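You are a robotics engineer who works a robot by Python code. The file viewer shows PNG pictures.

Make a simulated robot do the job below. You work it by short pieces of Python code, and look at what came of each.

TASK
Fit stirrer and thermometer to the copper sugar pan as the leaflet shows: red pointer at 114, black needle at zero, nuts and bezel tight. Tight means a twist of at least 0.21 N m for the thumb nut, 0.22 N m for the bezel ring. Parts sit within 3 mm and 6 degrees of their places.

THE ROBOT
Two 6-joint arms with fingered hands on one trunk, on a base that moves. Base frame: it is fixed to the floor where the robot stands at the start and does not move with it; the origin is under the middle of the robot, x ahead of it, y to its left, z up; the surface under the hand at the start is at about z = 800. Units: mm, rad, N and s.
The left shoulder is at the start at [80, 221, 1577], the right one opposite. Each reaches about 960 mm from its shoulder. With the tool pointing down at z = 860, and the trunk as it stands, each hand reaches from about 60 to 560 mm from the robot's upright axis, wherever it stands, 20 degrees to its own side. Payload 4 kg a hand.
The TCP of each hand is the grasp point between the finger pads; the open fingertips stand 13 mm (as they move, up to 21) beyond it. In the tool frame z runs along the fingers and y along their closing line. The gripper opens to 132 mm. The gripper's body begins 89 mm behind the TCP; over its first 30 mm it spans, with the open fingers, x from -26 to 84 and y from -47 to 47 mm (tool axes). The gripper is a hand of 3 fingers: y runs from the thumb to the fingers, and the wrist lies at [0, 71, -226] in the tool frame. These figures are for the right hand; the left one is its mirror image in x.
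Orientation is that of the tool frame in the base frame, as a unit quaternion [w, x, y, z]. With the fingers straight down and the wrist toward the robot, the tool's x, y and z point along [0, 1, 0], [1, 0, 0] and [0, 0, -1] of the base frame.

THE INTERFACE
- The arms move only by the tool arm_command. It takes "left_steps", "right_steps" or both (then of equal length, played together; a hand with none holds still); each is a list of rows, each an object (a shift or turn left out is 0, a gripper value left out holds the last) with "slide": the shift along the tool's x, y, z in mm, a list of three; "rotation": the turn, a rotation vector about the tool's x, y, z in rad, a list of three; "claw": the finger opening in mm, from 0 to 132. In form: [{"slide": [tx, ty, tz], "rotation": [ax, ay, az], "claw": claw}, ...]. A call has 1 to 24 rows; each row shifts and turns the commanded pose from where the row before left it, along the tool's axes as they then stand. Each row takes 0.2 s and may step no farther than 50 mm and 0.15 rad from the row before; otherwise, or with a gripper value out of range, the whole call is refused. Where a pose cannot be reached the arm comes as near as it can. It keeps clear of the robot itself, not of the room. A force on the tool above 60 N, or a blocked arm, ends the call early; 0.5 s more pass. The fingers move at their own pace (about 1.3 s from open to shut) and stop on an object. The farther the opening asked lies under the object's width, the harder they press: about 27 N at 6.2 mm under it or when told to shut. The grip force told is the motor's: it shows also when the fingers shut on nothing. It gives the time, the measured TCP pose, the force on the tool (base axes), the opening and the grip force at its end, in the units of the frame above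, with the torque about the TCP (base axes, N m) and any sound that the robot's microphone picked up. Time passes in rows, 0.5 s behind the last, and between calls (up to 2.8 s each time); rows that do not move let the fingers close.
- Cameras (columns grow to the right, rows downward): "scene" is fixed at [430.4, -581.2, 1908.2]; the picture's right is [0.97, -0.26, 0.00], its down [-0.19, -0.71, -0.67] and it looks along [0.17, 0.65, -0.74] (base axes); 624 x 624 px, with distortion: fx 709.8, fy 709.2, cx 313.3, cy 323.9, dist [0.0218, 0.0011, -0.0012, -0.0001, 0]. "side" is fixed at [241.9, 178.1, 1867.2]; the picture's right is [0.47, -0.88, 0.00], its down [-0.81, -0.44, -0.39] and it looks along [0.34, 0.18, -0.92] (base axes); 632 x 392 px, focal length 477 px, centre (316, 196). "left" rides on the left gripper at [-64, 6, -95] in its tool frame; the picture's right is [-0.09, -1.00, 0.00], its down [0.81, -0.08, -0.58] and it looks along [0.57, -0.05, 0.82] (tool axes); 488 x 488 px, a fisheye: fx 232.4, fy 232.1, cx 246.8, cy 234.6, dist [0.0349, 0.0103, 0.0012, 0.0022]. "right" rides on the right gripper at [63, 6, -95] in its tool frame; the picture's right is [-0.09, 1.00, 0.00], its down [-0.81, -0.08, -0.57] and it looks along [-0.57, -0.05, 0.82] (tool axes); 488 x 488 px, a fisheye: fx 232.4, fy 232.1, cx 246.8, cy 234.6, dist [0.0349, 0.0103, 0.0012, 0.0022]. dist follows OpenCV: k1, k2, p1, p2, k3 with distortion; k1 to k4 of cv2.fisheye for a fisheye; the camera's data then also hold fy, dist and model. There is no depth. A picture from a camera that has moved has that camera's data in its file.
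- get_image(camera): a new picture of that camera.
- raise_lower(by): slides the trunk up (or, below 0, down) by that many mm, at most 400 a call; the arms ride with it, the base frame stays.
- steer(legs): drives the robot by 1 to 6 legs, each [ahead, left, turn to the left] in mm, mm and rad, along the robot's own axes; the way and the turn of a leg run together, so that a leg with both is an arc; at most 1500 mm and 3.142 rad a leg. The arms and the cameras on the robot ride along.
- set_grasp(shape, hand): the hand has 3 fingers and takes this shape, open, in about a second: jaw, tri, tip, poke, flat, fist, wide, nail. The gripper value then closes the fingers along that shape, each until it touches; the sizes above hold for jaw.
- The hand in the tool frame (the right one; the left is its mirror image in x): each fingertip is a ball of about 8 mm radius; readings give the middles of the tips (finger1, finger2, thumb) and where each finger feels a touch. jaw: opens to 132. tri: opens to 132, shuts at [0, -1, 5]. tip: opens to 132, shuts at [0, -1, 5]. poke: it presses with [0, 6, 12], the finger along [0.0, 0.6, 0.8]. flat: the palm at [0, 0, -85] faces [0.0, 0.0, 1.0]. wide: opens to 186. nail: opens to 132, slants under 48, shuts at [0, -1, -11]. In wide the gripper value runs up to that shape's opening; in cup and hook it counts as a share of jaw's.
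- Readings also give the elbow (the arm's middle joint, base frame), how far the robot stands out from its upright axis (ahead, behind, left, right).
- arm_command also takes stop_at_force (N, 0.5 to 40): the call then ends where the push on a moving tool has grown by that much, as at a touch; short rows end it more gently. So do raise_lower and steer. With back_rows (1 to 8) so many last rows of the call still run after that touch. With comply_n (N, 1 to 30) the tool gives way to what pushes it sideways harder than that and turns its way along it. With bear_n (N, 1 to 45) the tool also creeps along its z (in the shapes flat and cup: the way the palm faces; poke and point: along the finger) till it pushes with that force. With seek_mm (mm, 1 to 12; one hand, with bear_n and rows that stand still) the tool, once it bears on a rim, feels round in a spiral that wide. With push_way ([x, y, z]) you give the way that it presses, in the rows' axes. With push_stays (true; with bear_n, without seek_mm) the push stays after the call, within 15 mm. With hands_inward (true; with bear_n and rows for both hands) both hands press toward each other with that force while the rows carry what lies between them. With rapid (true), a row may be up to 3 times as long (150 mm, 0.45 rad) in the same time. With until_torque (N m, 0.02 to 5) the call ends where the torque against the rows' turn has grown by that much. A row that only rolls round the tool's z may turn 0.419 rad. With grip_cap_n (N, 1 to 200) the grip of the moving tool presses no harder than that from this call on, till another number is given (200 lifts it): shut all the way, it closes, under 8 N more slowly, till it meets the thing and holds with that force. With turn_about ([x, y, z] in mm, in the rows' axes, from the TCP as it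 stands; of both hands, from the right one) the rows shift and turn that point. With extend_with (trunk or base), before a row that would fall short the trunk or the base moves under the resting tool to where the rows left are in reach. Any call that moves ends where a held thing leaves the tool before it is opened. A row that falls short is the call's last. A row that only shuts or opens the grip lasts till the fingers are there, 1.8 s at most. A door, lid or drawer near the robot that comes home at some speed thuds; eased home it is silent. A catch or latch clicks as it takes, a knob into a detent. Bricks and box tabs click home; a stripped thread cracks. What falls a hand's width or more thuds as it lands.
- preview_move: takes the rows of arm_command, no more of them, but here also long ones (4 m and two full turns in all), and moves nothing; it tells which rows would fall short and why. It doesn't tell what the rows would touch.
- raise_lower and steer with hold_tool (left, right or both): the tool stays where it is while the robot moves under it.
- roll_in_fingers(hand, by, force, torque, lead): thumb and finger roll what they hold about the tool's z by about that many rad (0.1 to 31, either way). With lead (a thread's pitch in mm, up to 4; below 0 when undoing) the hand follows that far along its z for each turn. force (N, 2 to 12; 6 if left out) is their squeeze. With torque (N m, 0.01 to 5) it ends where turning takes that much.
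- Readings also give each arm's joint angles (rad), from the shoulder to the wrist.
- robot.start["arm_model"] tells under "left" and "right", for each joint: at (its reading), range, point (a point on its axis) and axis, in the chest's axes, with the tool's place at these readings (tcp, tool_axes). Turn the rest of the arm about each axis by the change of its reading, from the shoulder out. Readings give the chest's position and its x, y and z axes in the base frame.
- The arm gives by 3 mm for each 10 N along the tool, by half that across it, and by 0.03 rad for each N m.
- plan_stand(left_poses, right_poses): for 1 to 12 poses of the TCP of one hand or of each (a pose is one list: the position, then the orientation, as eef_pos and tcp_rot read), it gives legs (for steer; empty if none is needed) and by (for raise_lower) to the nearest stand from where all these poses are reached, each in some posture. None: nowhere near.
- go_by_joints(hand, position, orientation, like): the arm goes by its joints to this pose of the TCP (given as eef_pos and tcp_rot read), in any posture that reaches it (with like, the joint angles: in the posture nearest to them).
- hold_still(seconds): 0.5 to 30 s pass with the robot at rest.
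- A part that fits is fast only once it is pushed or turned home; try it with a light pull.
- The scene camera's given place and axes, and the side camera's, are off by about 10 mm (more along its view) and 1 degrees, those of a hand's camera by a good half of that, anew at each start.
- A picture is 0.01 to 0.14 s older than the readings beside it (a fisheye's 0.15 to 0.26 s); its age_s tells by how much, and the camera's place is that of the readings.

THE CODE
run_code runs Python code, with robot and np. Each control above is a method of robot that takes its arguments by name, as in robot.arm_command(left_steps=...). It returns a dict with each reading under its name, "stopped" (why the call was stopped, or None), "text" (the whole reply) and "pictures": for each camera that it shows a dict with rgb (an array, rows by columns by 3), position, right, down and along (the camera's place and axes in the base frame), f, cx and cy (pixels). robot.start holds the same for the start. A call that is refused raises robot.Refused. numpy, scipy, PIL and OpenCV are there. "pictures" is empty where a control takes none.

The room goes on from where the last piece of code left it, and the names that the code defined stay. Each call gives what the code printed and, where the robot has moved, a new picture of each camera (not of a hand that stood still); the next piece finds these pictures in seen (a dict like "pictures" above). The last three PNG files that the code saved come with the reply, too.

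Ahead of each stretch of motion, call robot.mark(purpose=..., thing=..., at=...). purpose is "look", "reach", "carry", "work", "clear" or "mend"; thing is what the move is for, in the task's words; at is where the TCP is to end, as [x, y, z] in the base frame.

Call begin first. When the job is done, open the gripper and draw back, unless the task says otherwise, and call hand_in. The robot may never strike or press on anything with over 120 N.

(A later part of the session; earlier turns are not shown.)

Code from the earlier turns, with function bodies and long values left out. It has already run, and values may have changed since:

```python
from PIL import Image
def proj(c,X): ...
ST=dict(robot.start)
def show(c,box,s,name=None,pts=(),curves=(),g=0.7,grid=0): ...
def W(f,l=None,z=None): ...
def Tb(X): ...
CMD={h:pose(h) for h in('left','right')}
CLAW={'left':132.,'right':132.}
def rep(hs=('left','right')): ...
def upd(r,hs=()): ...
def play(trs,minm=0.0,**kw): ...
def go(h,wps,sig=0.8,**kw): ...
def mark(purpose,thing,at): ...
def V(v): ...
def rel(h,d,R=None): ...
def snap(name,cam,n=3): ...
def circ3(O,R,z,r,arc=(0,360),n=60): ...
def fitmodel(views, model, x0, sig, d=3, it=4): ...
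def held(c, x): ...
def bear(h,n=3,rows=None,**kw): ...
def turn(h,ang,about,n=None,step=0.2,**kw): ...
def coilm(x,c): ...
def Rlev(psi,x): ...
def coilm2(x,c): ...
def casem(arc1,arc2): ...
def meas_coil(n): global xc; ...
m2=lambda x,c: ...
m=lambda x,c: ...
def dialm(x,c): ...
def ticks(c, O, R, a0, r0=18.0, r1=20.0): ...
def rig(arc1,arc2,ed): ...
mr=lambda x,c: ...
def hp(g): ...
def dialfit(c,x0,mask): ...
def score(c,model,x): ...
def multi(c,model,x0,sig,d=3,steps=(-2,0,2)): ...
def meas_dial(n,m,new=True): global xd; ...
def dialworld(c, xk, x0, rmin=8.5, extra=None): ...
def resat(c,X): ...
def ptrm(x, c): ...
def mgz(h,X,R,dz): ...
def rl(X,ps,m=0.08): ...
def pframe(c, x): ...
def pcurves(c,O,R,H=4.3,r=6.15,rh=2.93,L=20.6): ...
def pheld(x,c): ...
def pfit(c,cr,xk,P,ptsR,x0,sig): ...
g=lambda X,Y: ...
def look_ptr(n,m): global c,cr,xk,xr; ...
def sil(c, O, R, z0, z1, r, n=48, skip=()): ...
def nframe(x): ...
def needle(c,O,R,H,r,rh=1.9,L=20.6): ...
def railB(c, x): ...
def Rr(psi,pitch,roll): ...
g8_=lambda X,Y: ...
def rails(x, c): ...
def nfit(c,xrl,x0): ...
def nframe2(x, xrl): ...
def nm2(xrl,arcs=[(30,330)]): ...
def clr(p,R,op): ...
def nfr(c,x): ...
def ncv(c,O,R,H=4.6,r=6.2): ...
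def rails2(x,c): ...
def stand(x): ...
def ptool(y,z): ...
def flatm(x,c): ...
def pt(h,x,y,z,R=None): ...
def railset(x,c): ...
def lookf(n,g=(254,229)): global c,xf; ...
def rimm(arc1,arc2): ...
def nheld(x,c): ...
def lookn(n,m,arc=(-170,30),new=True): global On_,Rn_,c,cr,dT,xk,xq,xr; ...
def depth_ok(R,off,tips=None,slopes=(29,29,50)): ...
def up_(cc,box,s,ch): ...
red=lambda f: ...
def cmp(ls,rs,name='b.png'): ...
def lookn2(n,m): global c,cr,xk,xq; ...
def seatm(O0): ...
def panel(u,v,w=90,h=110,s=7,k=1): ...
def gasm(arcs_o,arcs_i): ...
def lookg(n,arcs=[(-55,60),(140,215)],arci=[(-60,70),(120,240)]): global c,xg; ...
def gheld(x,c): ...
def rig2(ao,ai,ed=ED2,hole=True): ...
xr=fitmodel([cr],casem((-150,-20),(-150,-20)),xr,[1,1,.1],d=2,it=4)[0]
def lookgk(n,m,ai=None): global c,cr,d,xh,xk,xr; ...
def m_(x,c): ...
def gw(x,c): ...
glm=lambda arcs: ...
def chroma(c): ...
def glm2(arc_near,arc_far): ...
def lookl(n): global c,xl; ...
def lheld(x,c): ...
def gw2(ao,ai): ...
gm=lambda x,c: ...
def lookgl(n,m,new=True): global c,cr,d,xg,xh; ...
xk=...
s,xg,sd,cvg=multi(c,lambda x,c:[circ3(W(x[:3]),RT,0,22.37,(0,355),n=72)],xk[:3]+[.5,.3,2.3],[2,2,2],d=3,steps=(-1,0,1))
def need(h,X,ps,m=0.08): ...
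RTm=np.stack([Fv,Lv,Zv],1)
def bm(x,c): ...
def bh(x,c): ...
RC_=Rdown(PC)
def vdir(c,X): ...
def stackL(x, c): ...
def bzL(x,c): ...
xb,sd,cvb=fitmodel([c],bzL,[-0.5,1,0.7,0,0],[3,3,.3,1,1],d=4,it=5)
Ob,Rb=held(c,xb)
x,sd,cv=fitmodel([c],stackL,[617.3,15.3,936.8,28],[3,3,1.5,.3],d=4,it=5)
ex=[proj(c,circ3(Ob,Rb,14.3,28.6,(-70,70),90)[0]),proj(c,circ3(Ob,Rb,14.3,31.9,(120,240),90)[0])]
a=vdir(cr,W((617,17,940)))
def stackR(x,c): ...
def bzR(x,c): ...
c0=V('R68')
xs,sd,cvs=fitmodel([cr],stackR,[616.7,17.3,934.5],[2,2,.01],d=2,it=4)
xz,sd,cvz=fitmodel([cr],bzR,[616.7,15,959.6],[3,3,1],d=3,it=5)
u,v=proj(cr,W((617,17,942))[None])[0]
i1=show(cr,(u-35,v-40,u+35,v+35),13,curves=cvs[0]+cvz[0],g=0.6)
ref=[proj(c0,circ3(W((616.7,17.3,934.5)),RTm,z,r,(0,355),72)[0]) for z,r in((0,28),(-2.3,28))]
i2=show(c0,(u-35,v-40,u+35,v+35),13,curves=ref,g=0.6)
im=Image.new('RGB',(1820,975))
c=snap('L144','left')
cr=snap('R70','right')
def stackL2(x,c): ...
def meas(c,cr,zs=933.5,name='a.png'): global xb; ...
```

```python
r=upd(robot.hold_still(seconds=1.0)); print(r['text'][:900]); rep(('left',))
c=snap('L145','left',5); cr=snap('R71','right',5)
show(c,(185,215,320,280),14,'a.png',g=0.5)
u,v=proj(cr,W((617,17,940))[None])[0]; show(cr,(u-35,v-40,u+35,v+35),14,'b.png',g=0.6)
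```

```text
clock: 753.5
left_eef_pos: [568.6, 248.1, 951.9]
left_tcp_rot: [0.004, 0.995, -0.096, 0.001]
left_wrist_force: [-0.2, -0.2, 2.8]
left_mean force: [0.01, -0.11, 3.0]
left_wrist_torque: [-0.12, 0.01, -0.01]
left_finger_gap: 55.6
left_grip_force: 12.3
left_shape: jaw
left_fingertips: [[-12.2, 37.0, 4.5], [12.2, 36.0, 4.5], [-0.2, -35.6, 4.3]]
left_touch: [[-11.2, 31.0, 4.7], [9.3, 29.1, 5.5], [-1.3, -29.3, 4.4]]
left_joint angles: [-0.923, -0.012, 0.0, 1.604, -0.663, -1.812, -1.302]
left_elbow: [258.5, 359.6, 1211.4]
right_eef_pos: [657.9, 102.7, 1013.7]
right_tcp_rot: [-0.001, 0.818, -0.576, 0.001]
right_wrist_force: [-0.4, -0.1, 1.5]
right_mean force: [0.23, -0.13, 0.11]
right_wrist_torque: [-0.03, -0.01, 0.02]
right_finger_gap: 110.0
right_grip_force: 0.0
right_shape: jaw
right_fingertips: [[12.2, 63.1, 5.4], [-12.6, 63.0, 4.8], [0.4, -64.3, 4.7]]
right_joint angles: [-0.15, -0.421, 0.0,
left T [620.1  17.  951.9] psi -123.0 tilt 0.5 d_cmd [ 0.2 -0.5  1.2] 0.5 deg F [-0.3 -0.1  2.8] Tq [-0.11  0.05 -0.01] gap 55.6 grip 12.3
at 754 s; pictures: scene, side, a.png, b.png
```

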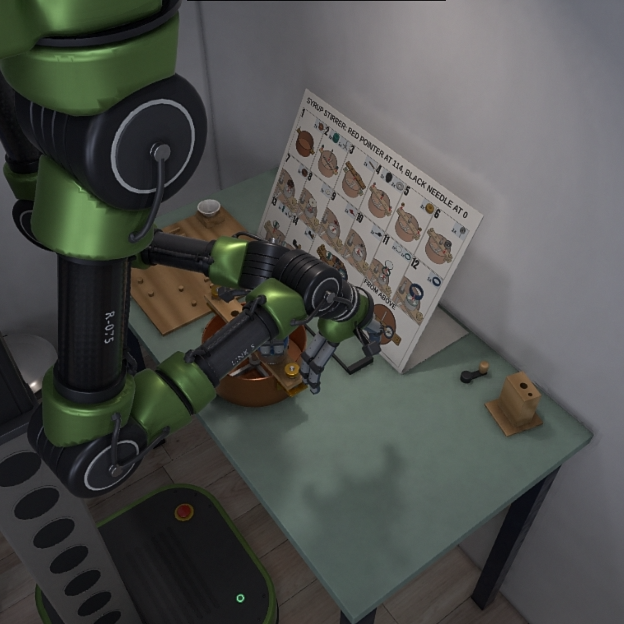

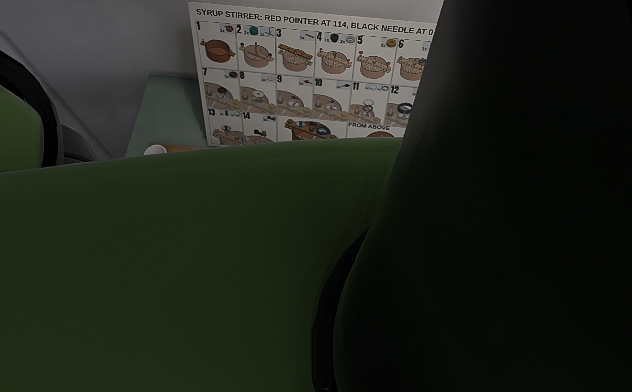

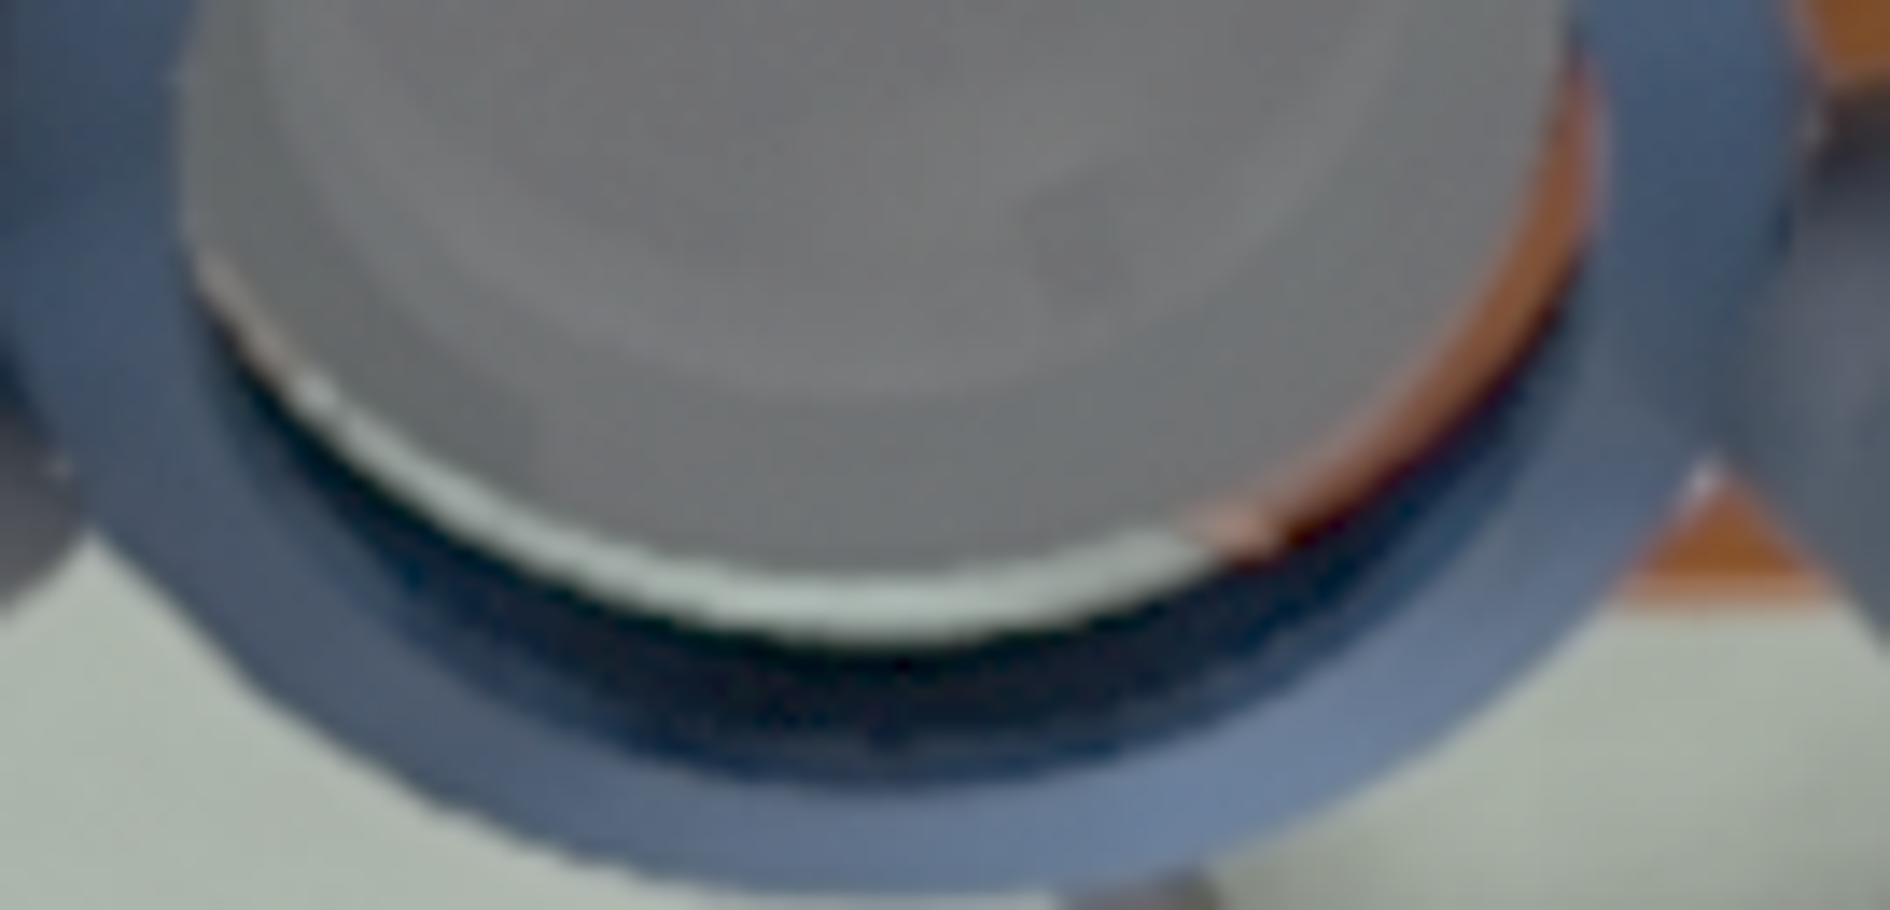

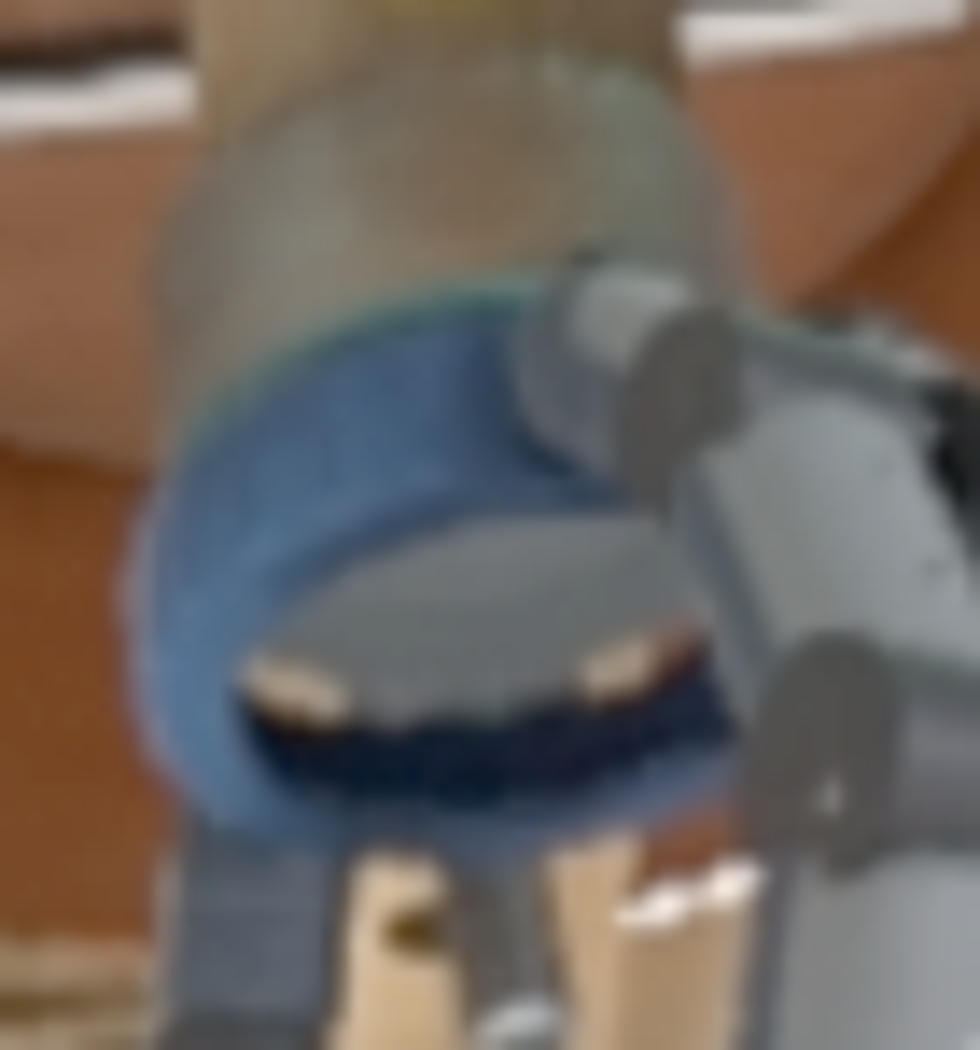

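```python
def tqmean(h,n=6):
    T=[];F=[]
    for i in range(n):
        r=upd(robot.hold_still(seconds=0.5)); T.append(Tb(r[h+'_wrist_torque'])); F.append(Tb(r[h+'_mean force']))
    T=np.array(T);F=np.array(F).mean(0); m=T.mean(0); print('F',F.round(2),'T',m.round(3),'sd',(T.std(0)/np.sqrt(n)).round(3)); return F,m
F,T=tqmean('left',6); rr=np.array([-T[1],T[0]])/F[2]*1000; print('contact at',rr.round(1),np.degrees(np.arctan2(rr[1],rr[0])))
# gap between the gasket's far edge and the skirt's lower edge, by direction
def gm2(x,c):
    O=W(x[:3]); a=vdir(c,O); return [circ3(O,RTm,0,22.37,(a-95,a+95),90),circ3(O,RTm,0,28,(a-55,a+55),120)]
xb,sd,cvb=fitmodel([c],bzL,xb,[3,3,.3,1,1],d=3,it=5); Ob,Rb=held(c,xb); print('bezel',xb.round(2),Tb(Ob).round(2))
for dz in (15.5,16.5,17.5,18.5):
    x,sd,cv=fitmodel([c],gm2,[618.2,16.7,Tb(Ob)[2]-dz],[3,3,.01],d=2,it=5); print(dz,x.round(2),'off',Tb(W(x[:3])-Ob).round(2),'tool',((W(x[:3])-Ob)@c['tool'][1]).round(2))
def sk(x,c): return [circ3(Ob,Rb,x[0],x[1],(-68,68),120)]
for hh in (13,14,15,16):
    x,sd,cv=fitmodel([c],sk,[hh,28.6],[.01,2],d=2,it=5); print(x.round(2),round(score(c,sk,x),2))
```

```text
F [-0.04 -0.19  3.13] T [-0.09  0.04 -0.  ] sd [0.01 0.01 0.01]
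contact at [-12.4 -27.7] -114.00955381302114
bezel [-0.96  0.5   0.04  0.09  1.14] [618.85  17.64 950.66]
15.5 [617.59  17.01 935.16] off [ -1.26  -0.63 -15.5 ] tool [-0.71  1.22 15.5 ]
16.5 [618.32  16.5  934.16] off [ -0.53  -1.14 -16.5 ] tool [ 0.18  1.25 16.5 ]
17.5 [618.99  15.96 933.16] off [  0.14  -1.68 -17.5 ] tool [ 1.03  1.33 17.5 ]
18.5 [619.71  15.45 932.16] off [  0.86  -2.19 -18.5 ] tool [ 1.91  1.37 18.5 ]
[13.   27.78] 0.63
[14.   28.53] 0.74
[15.   29.25] 0.8
[16.   30.03] 0.67
at 757 s; pictures: scene, side
```

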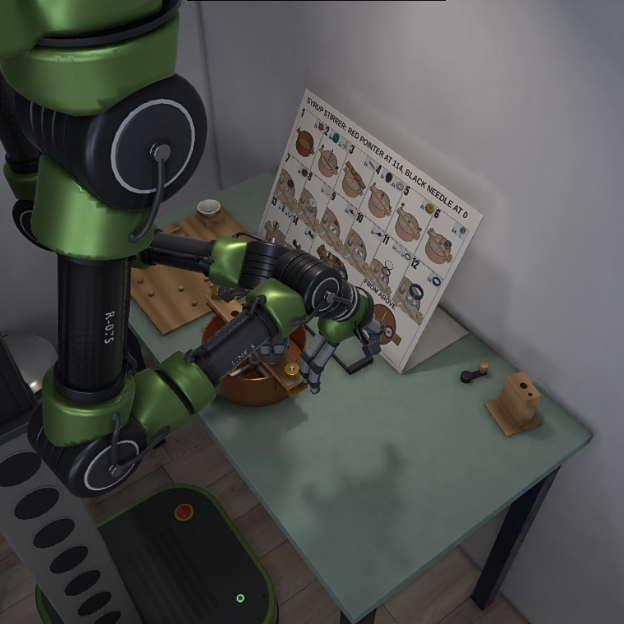

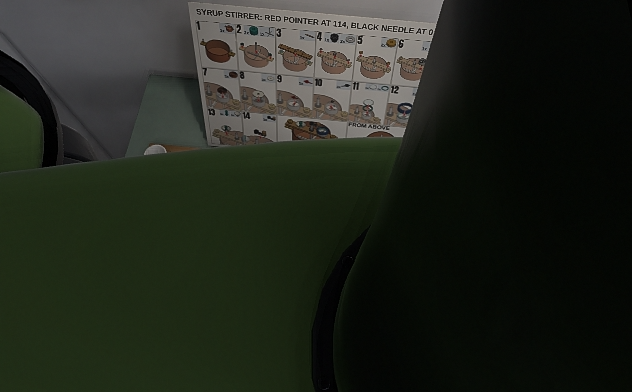

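```python
def mv(h,ds,**kw):
    tr=[];p,R=CMD[h]
    for d in ds: p=p+W(d); tr.append((p,R,CLAW[h]))
    return play({h:tr},**kw)
r=mv('left',[(0,0,2.0),(-0.6,-1.25,0.2)])
def meas2(nm,dz,name='a.png'):
    global xb,c,cr
    c=snap('L%d'%nm,'left',4); cr=snap('R_%d'%nm,'right',3)
    xb,sd,cvb=fitmodel([c],bzL,xb,[3,3,.3,1,1],d=3,it=5); Ob,Rb=held(c,xb); print('bezel',xb.round(2),Tb(Ob).round(2))
    for d_ in (dz-1,dz+1,dz):
        x,sd,cv=fitmodel([c],gm2,[*Tb(Ob)[:2],Tb(Ob)[2]-d_],[3,3,.01],d=2,it=5); print(d_,'off',Tb(W(x[:3])-Ob).round(2),'tool',((W(x[:3])-Ob)@c['tool'][1]).round(2))
    i1=show(c,(170,140,330,290),6.5,curves=cv[0]+cvb[0],g=0.55)
    xz,sd,cvz=fitmodel([cr],bzR,[616.7,17.3,Tb(Ob)[2]+1.7],[3,.01,2],d=3,it=5); print('bezel R',xz.round(2))
    u,v=proj(cr,W((617,17,940))[None])[0]; i2=show(cr,(u-35,v-40,u+35,v+35),13,curves=cvz[0],g=0.6)
    im=Image.new('RGB',(1950,975)); im.paste(i1,(0,0)); im.paste(i2,(1040,0)); im.save(name)
meas2(146,17.3)
```

```text
left T [619.2  17.  952.7] psi -122.9 tilt 0.3 d_cmd [-0.1  0.7 -0.2] 0.3 deg F [-0.2 -0.7 -0.3] Tq [ 0.01  0.03 -0.05] gap 55.6 grip 12.2
bezel [-1.15  0.52 -0.07  0.2   0.47] [618.08  16.48 952.97]
16.3 off [ -0.62  -0.29 -16.3 ] tool [-0.37  0.58 16.3 ]
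18.3 off [  0.91  -1.09 -18.3 ] tool [ 1.36  0.42 18.3 ]
17.3 off [  0.13  -0.71 -17.3 ] tool [ 0.5   0.52 17.3 ]
bezel R [616.37  17.3  951.9 ]
at 757 s; pictures: scene, side, a.png
```

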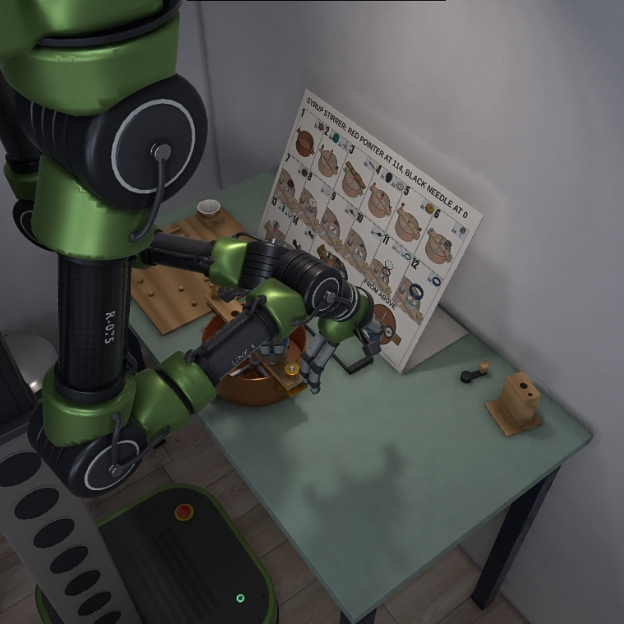

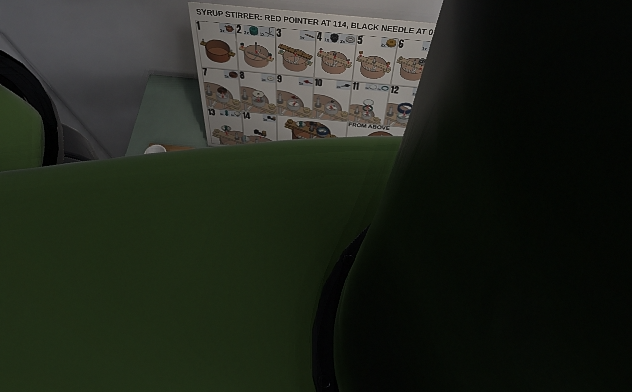

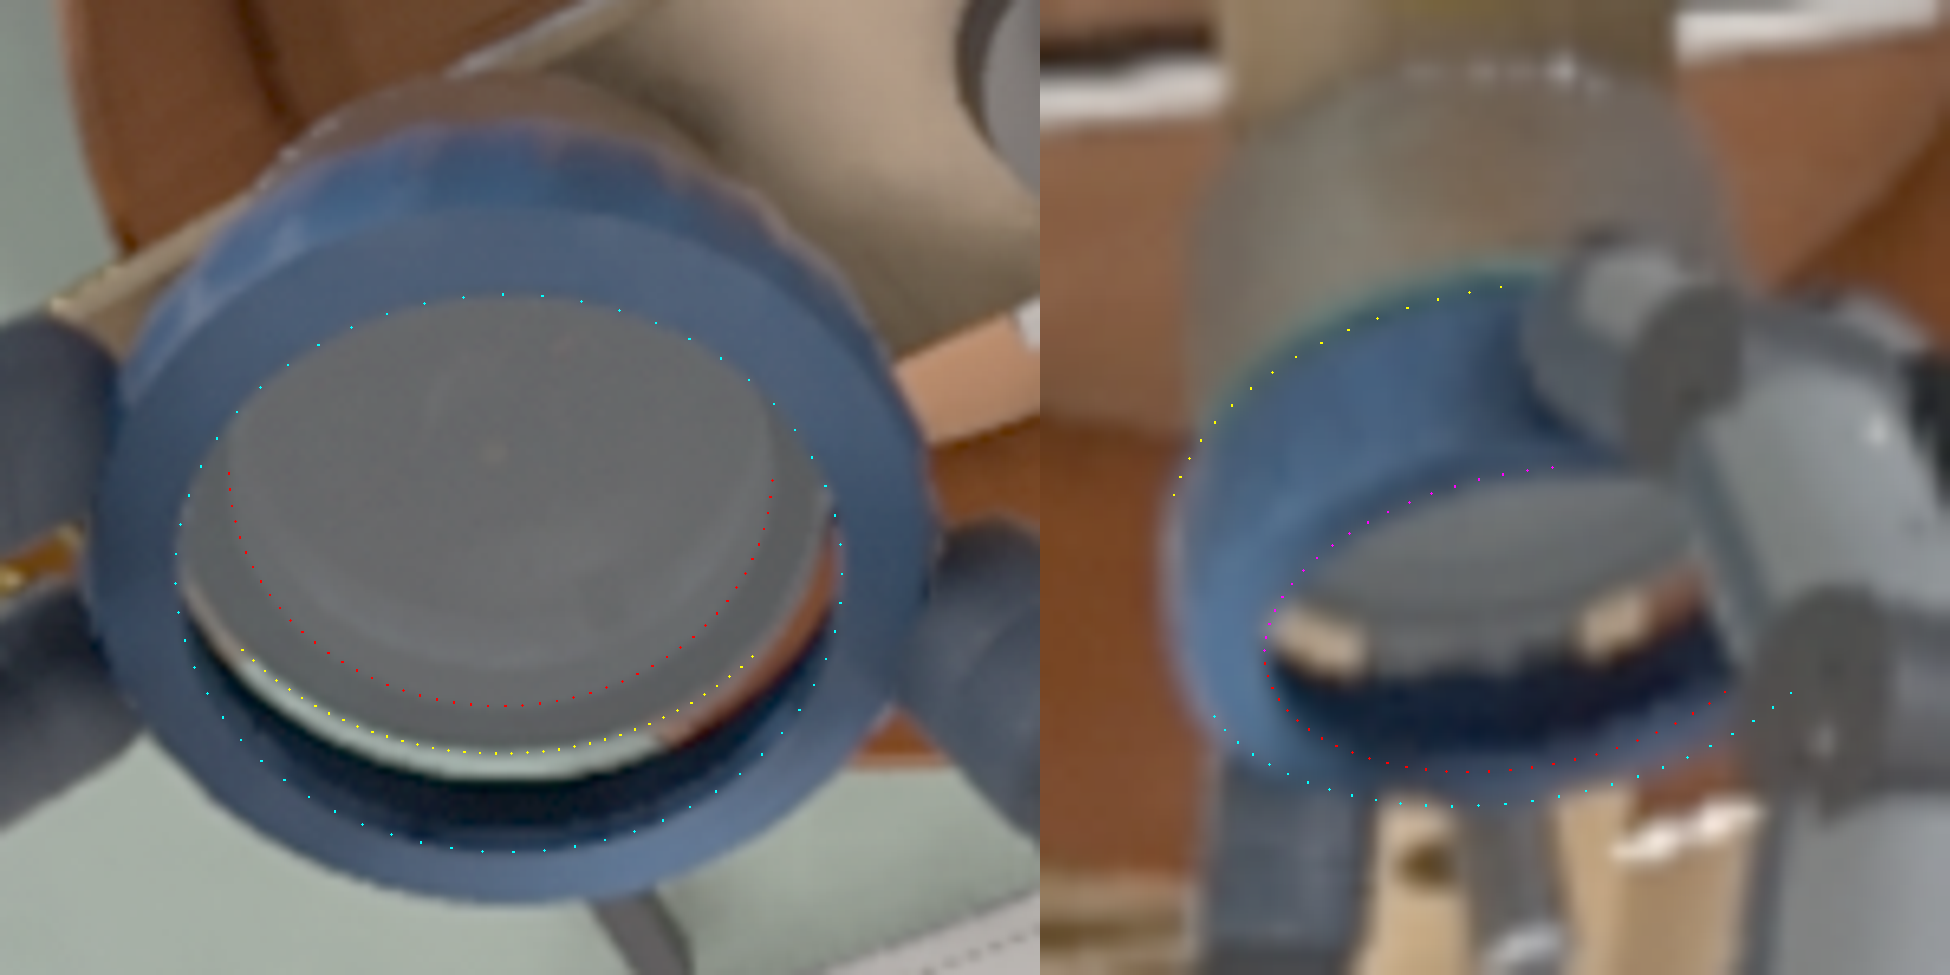

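```python
r=mv('left',[(-0.2,-0.55,0)]+[(0,0,-1.3)]*9,stop_at_force=3)
F,T=tqmean('left',2)
meas2(147,16.5-(952.2-ST['left_eef_pos'][2]))
```

```text
STOPPED: stopped in row 8 (left hand): the force on the tool changed by as much as was asked; the commanded pose now lies on the row's line, as far along as the tool got
left T [619.9  17.  947.3] psi -122.9 tilt 0.3 d_cmd [0. 0. 0.] 0.0 deg F [ 0.3 -0.1 -1.2] Tq [ 0.01 -0.03  0.01] gap 55.6 grip 12.3
F [-0.01 -0.02 -0.26] T [ 0.    0.02 -0.01] sd [0.01 0.01 0.  ]
bezel [-1.23  0.57 -0.14  0.3   0.36] [618.58  17.21 947.44]
10.799999999999955 off [  0.66  -0.82 -10.8 ] tool [ 1.01  0.28 10.8 ]
12.799999999999955 off [  0.32   0.02 -12.8 ] tool [ 0.28 -0.25 12.8 ]
11.799999999999955 off [ -0.44   0.43 -11.8 ] tool [-0.58 -0.17 11.8 ]
bezel R [615.87  17.3  947.43]
at 761 s; pictures: scene, left, side, a.png
```

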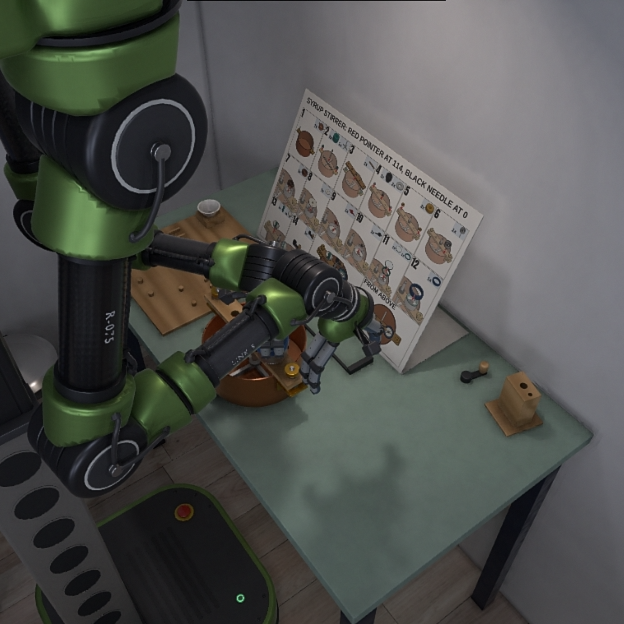

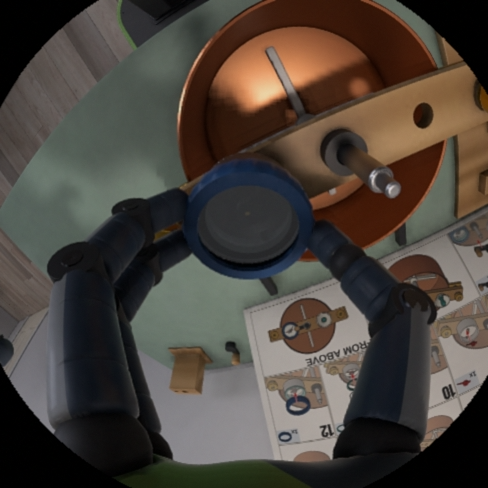

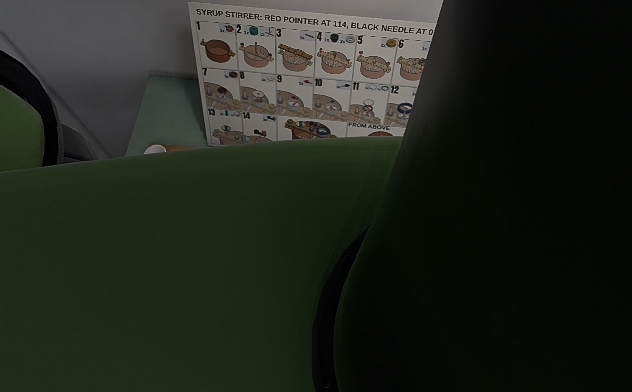

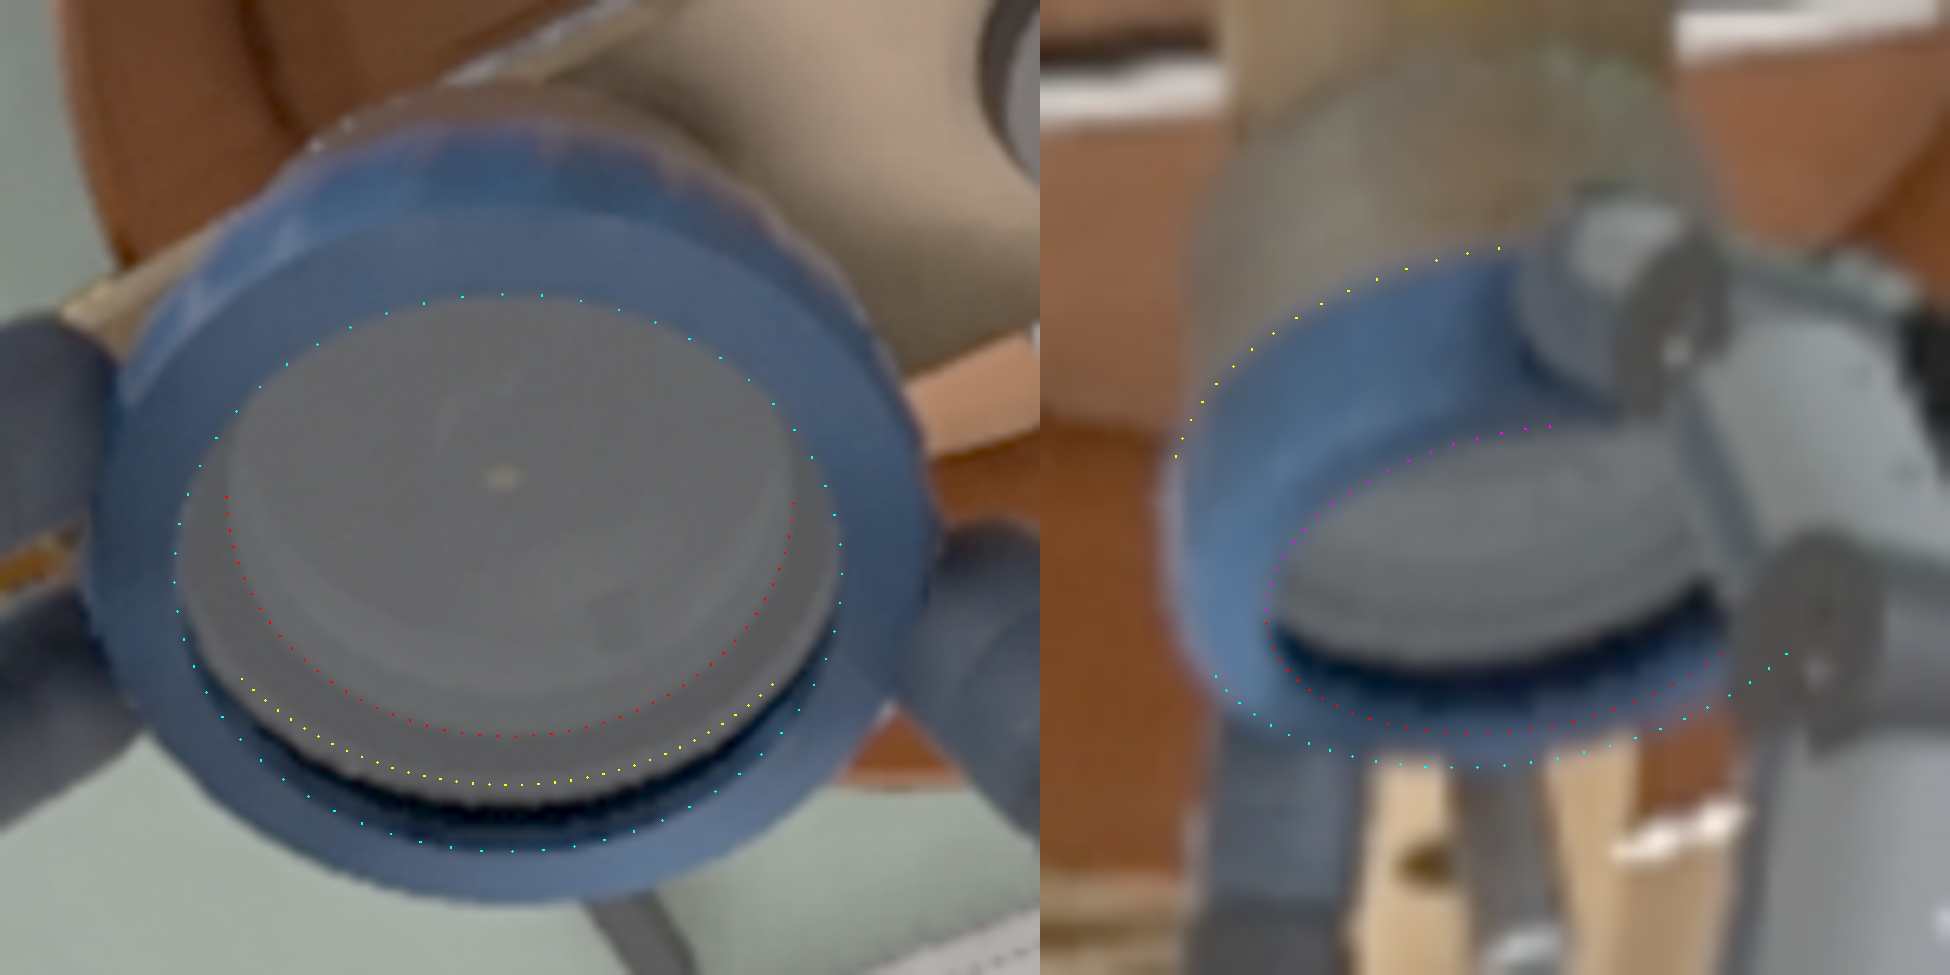

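```python
CMD['left']=(W((619.1,15.75,947.2)),RC_)
mark('work','bezel ring',W((619.1,15.75,941)))
r=bear('left',4,rows=[{}]*4); print(r['text'].split('\n')[0])
F,T=tqmean('left',4); rr=np.array([-T[1],T[0]])/max(F[2],0.5)*1000; print('contact at',rr.round(1),np.degrees(np.arctan2(rr[1],rr[0])))
meas2(148,16.5-(952.2-ST['left_eef_pos'][2]))
```

```text
left T [619.8  16.  943.7] psi -122.9 tilt 0.3 d_cmd [0.7 0.2 0. ] 0.3 deg F [-0.  -0.9  2.7] Tq [-0.04  0.01  0.01] gap 52.8 grip 11.2
[[-11.3, 35.4, 5.2], [12.5, 34.0, 4.9], [0.5, -34.9, 4.9]] [[-11.3, 31.1, 5.1], [10.7, 30.1, 5.5], [-0.9, -30.0, 4.5]] [0.34, -0.56, 0.53]
clock: 761.6
F [-0.16 -0.31  2.7 ] T [-0.01 -0.    0.01] sd [0.01 0.   0.01]
contact at [ 0.3 -4.1] -85.43494882292201
bezel [-1.23  0.11 -0.21  0.06  0.45] [618.01  16.33 943.91]
7.0 off [-0.43  0.39 -7.  ] tool [-0.57 -0.1   7.  ]
9.0 off [ 1.28 -0.19 -9.  ] tool [ 1.18 -0.54  9.  ]
8.0 off [ 0.52  0.03 -8.  ] tool [ 0.42 -0.31  8.  ]
bezel R [616.61  17.3  943.51]
at 764 s; pictures: scene, left, side, a.png
```

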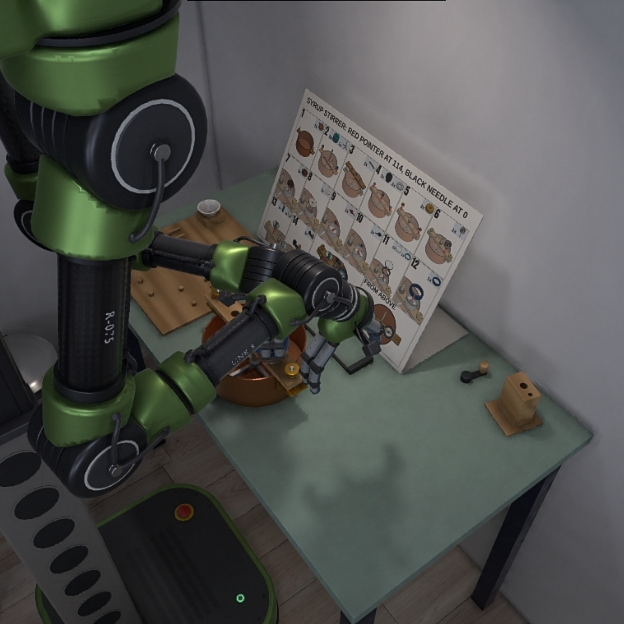

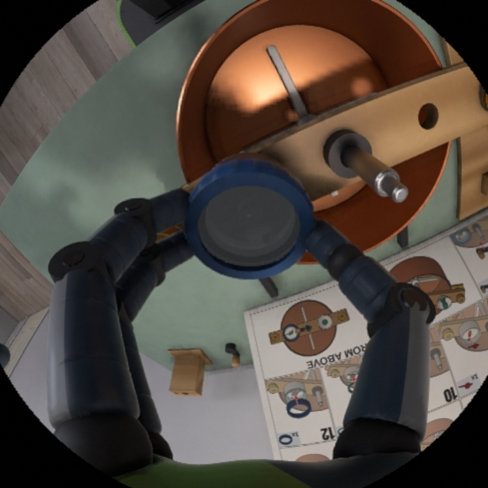

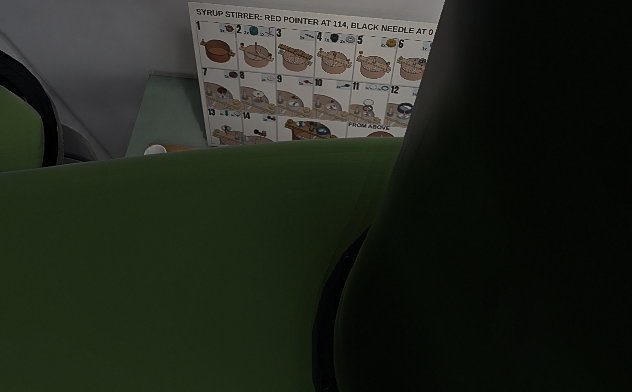

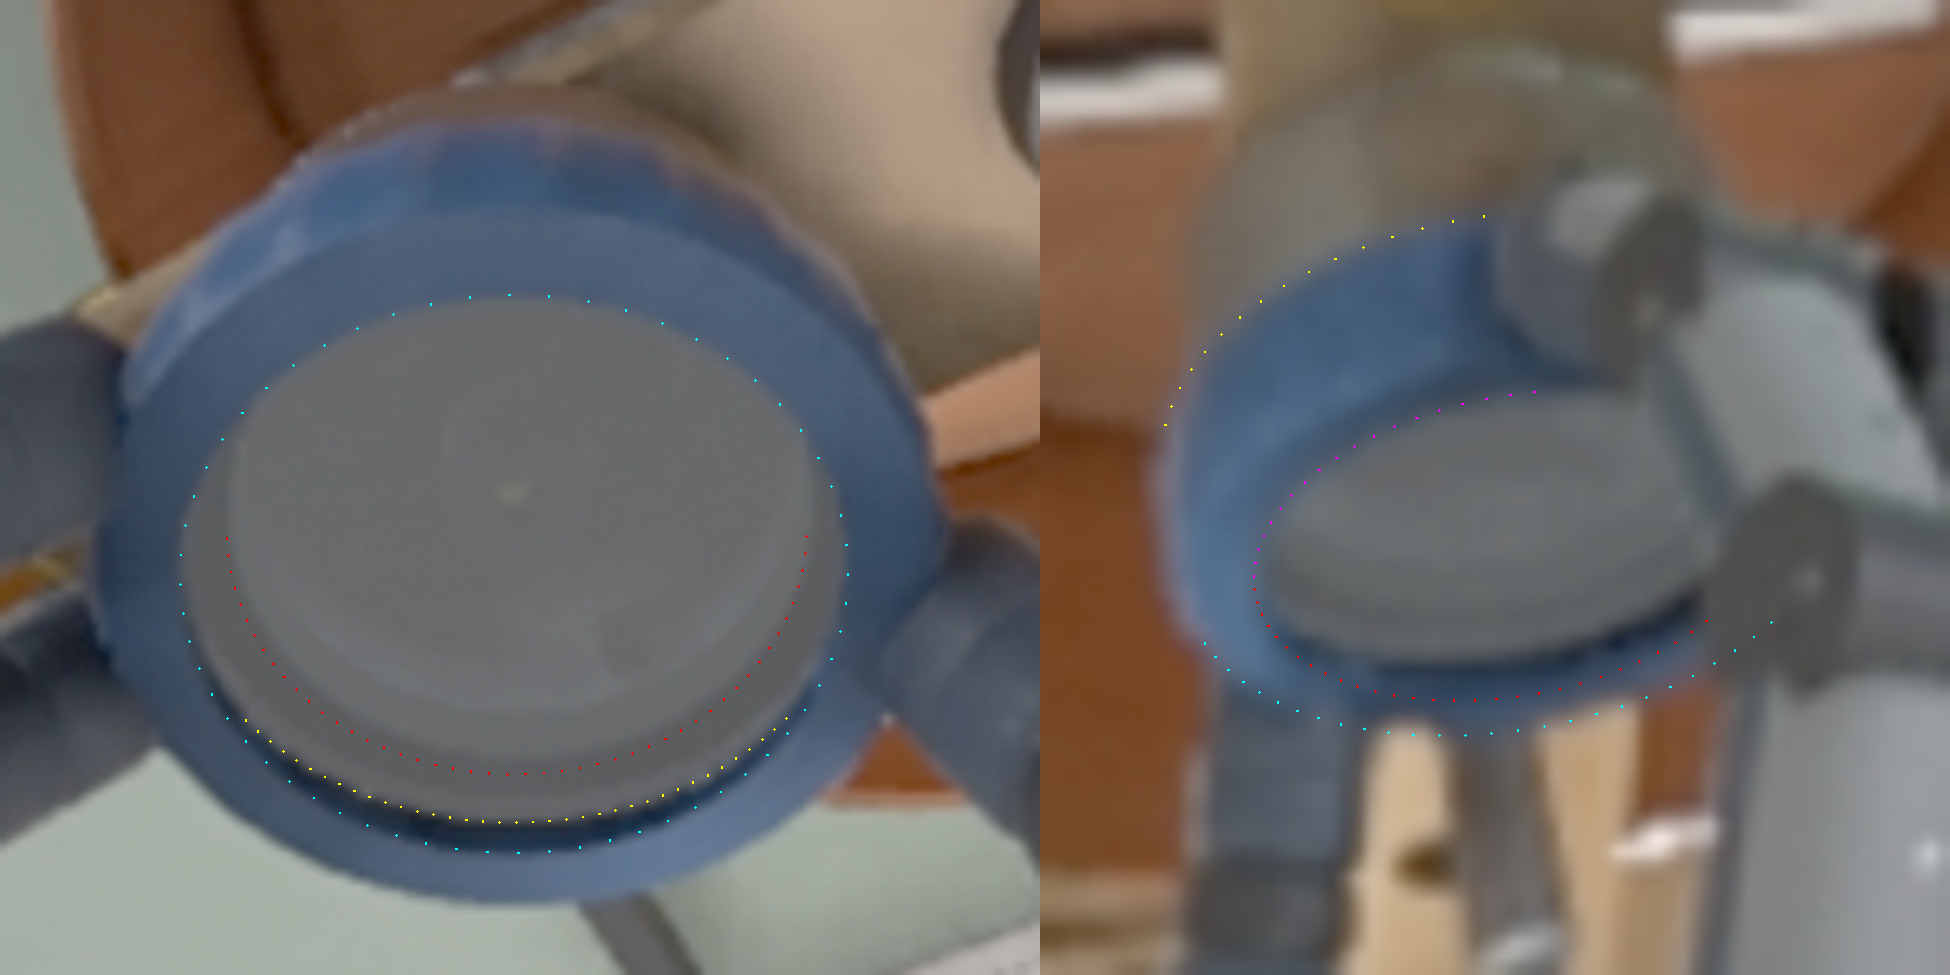

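```python
AB=(-1.0,0.2,0)
r=turn('left',0.76,AB,step=0.13,bear_n=3,until_torque=0.2); print(r['text'].split('\n')[0], r.get('left_mean force'))
F=Tb(r['left_wrist_force'])
if not r['stopped'] and np.hypot(F[0],F[1])<3.5:
    r=turn('left',0.76,AB,step=0.13,bear_n=3,until_torque=0.2); print(r['text'].split('\n')[0], r.get('left_mean force'))
F,T=tqmean('left',2)
c=snap('L149','left'); cr=snap('R72','right')
xb,sd,cvb=fitmodel([c],bzL,xb,[3,3,1,1,1],d=3,it=5); print(xb.round(2),Tb(held(c,xb)[0]).round(2))
i1=show(c,(100,90,400,370),3.4,curves=cvb[0],g=0.6); u,v=proj(cr,W((617,17,940))[None])[0]; i2=show(cr,(u-50,v-55,u+50,v+50),9,g=0.6)
im=Image.new('RGB',(1920,952)); im.paste(i1,(0,0)); im.paste(i2,(1020,0)); im.save('a.png')
```

```text
left T [619.   14.7 943.2] psi -166.4 tilt 0.2 d_cmd [ 0.4 -0.5  0. ] 0.3 deg F [ 0.  -1.5  3.3] Tq [0.02 0.01 0.01] gap 52.8 grip 12.2
[[-11.3, 35.4, 5.2], [12.5, 34.0, 4.9], [0.5, -34.9, 4.9]] [[-11.1, 31.5, 4.8], [11.6, 29.6, 4.5], [-0.5, -30.2, 4.1]]
clock: 765.4 None
left T [617.5  14.9 942.7] psi 150.0 tilt 0.2 d_cmd [-0.3 -0.3  0. ] 0.2 deg F [-1.5 -2.5  3.2] Tq [-0.01  0.03  0.04] gap 53.0 grip 12.6
[[-11.8, 34.1, 4.8], [11.7, 32.7, 3.8], [0.5, -34.9, 4.9]] [[-10.7, 29.6, 5.0], [10.5, 29.2, 3.8], [-0.7, -30.8, 3.9]]
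clock: 767.1 None
F [-1.8  -2.55  2.96] T [ 0.01 -0.    0.04] sd [0.   0.01 0.  ]
[-0.91 -0.09 -0.37  0.39  0.41] [618.36  15.9  943.07]
at 768 s; pictures: scene, left, side, a.png
```

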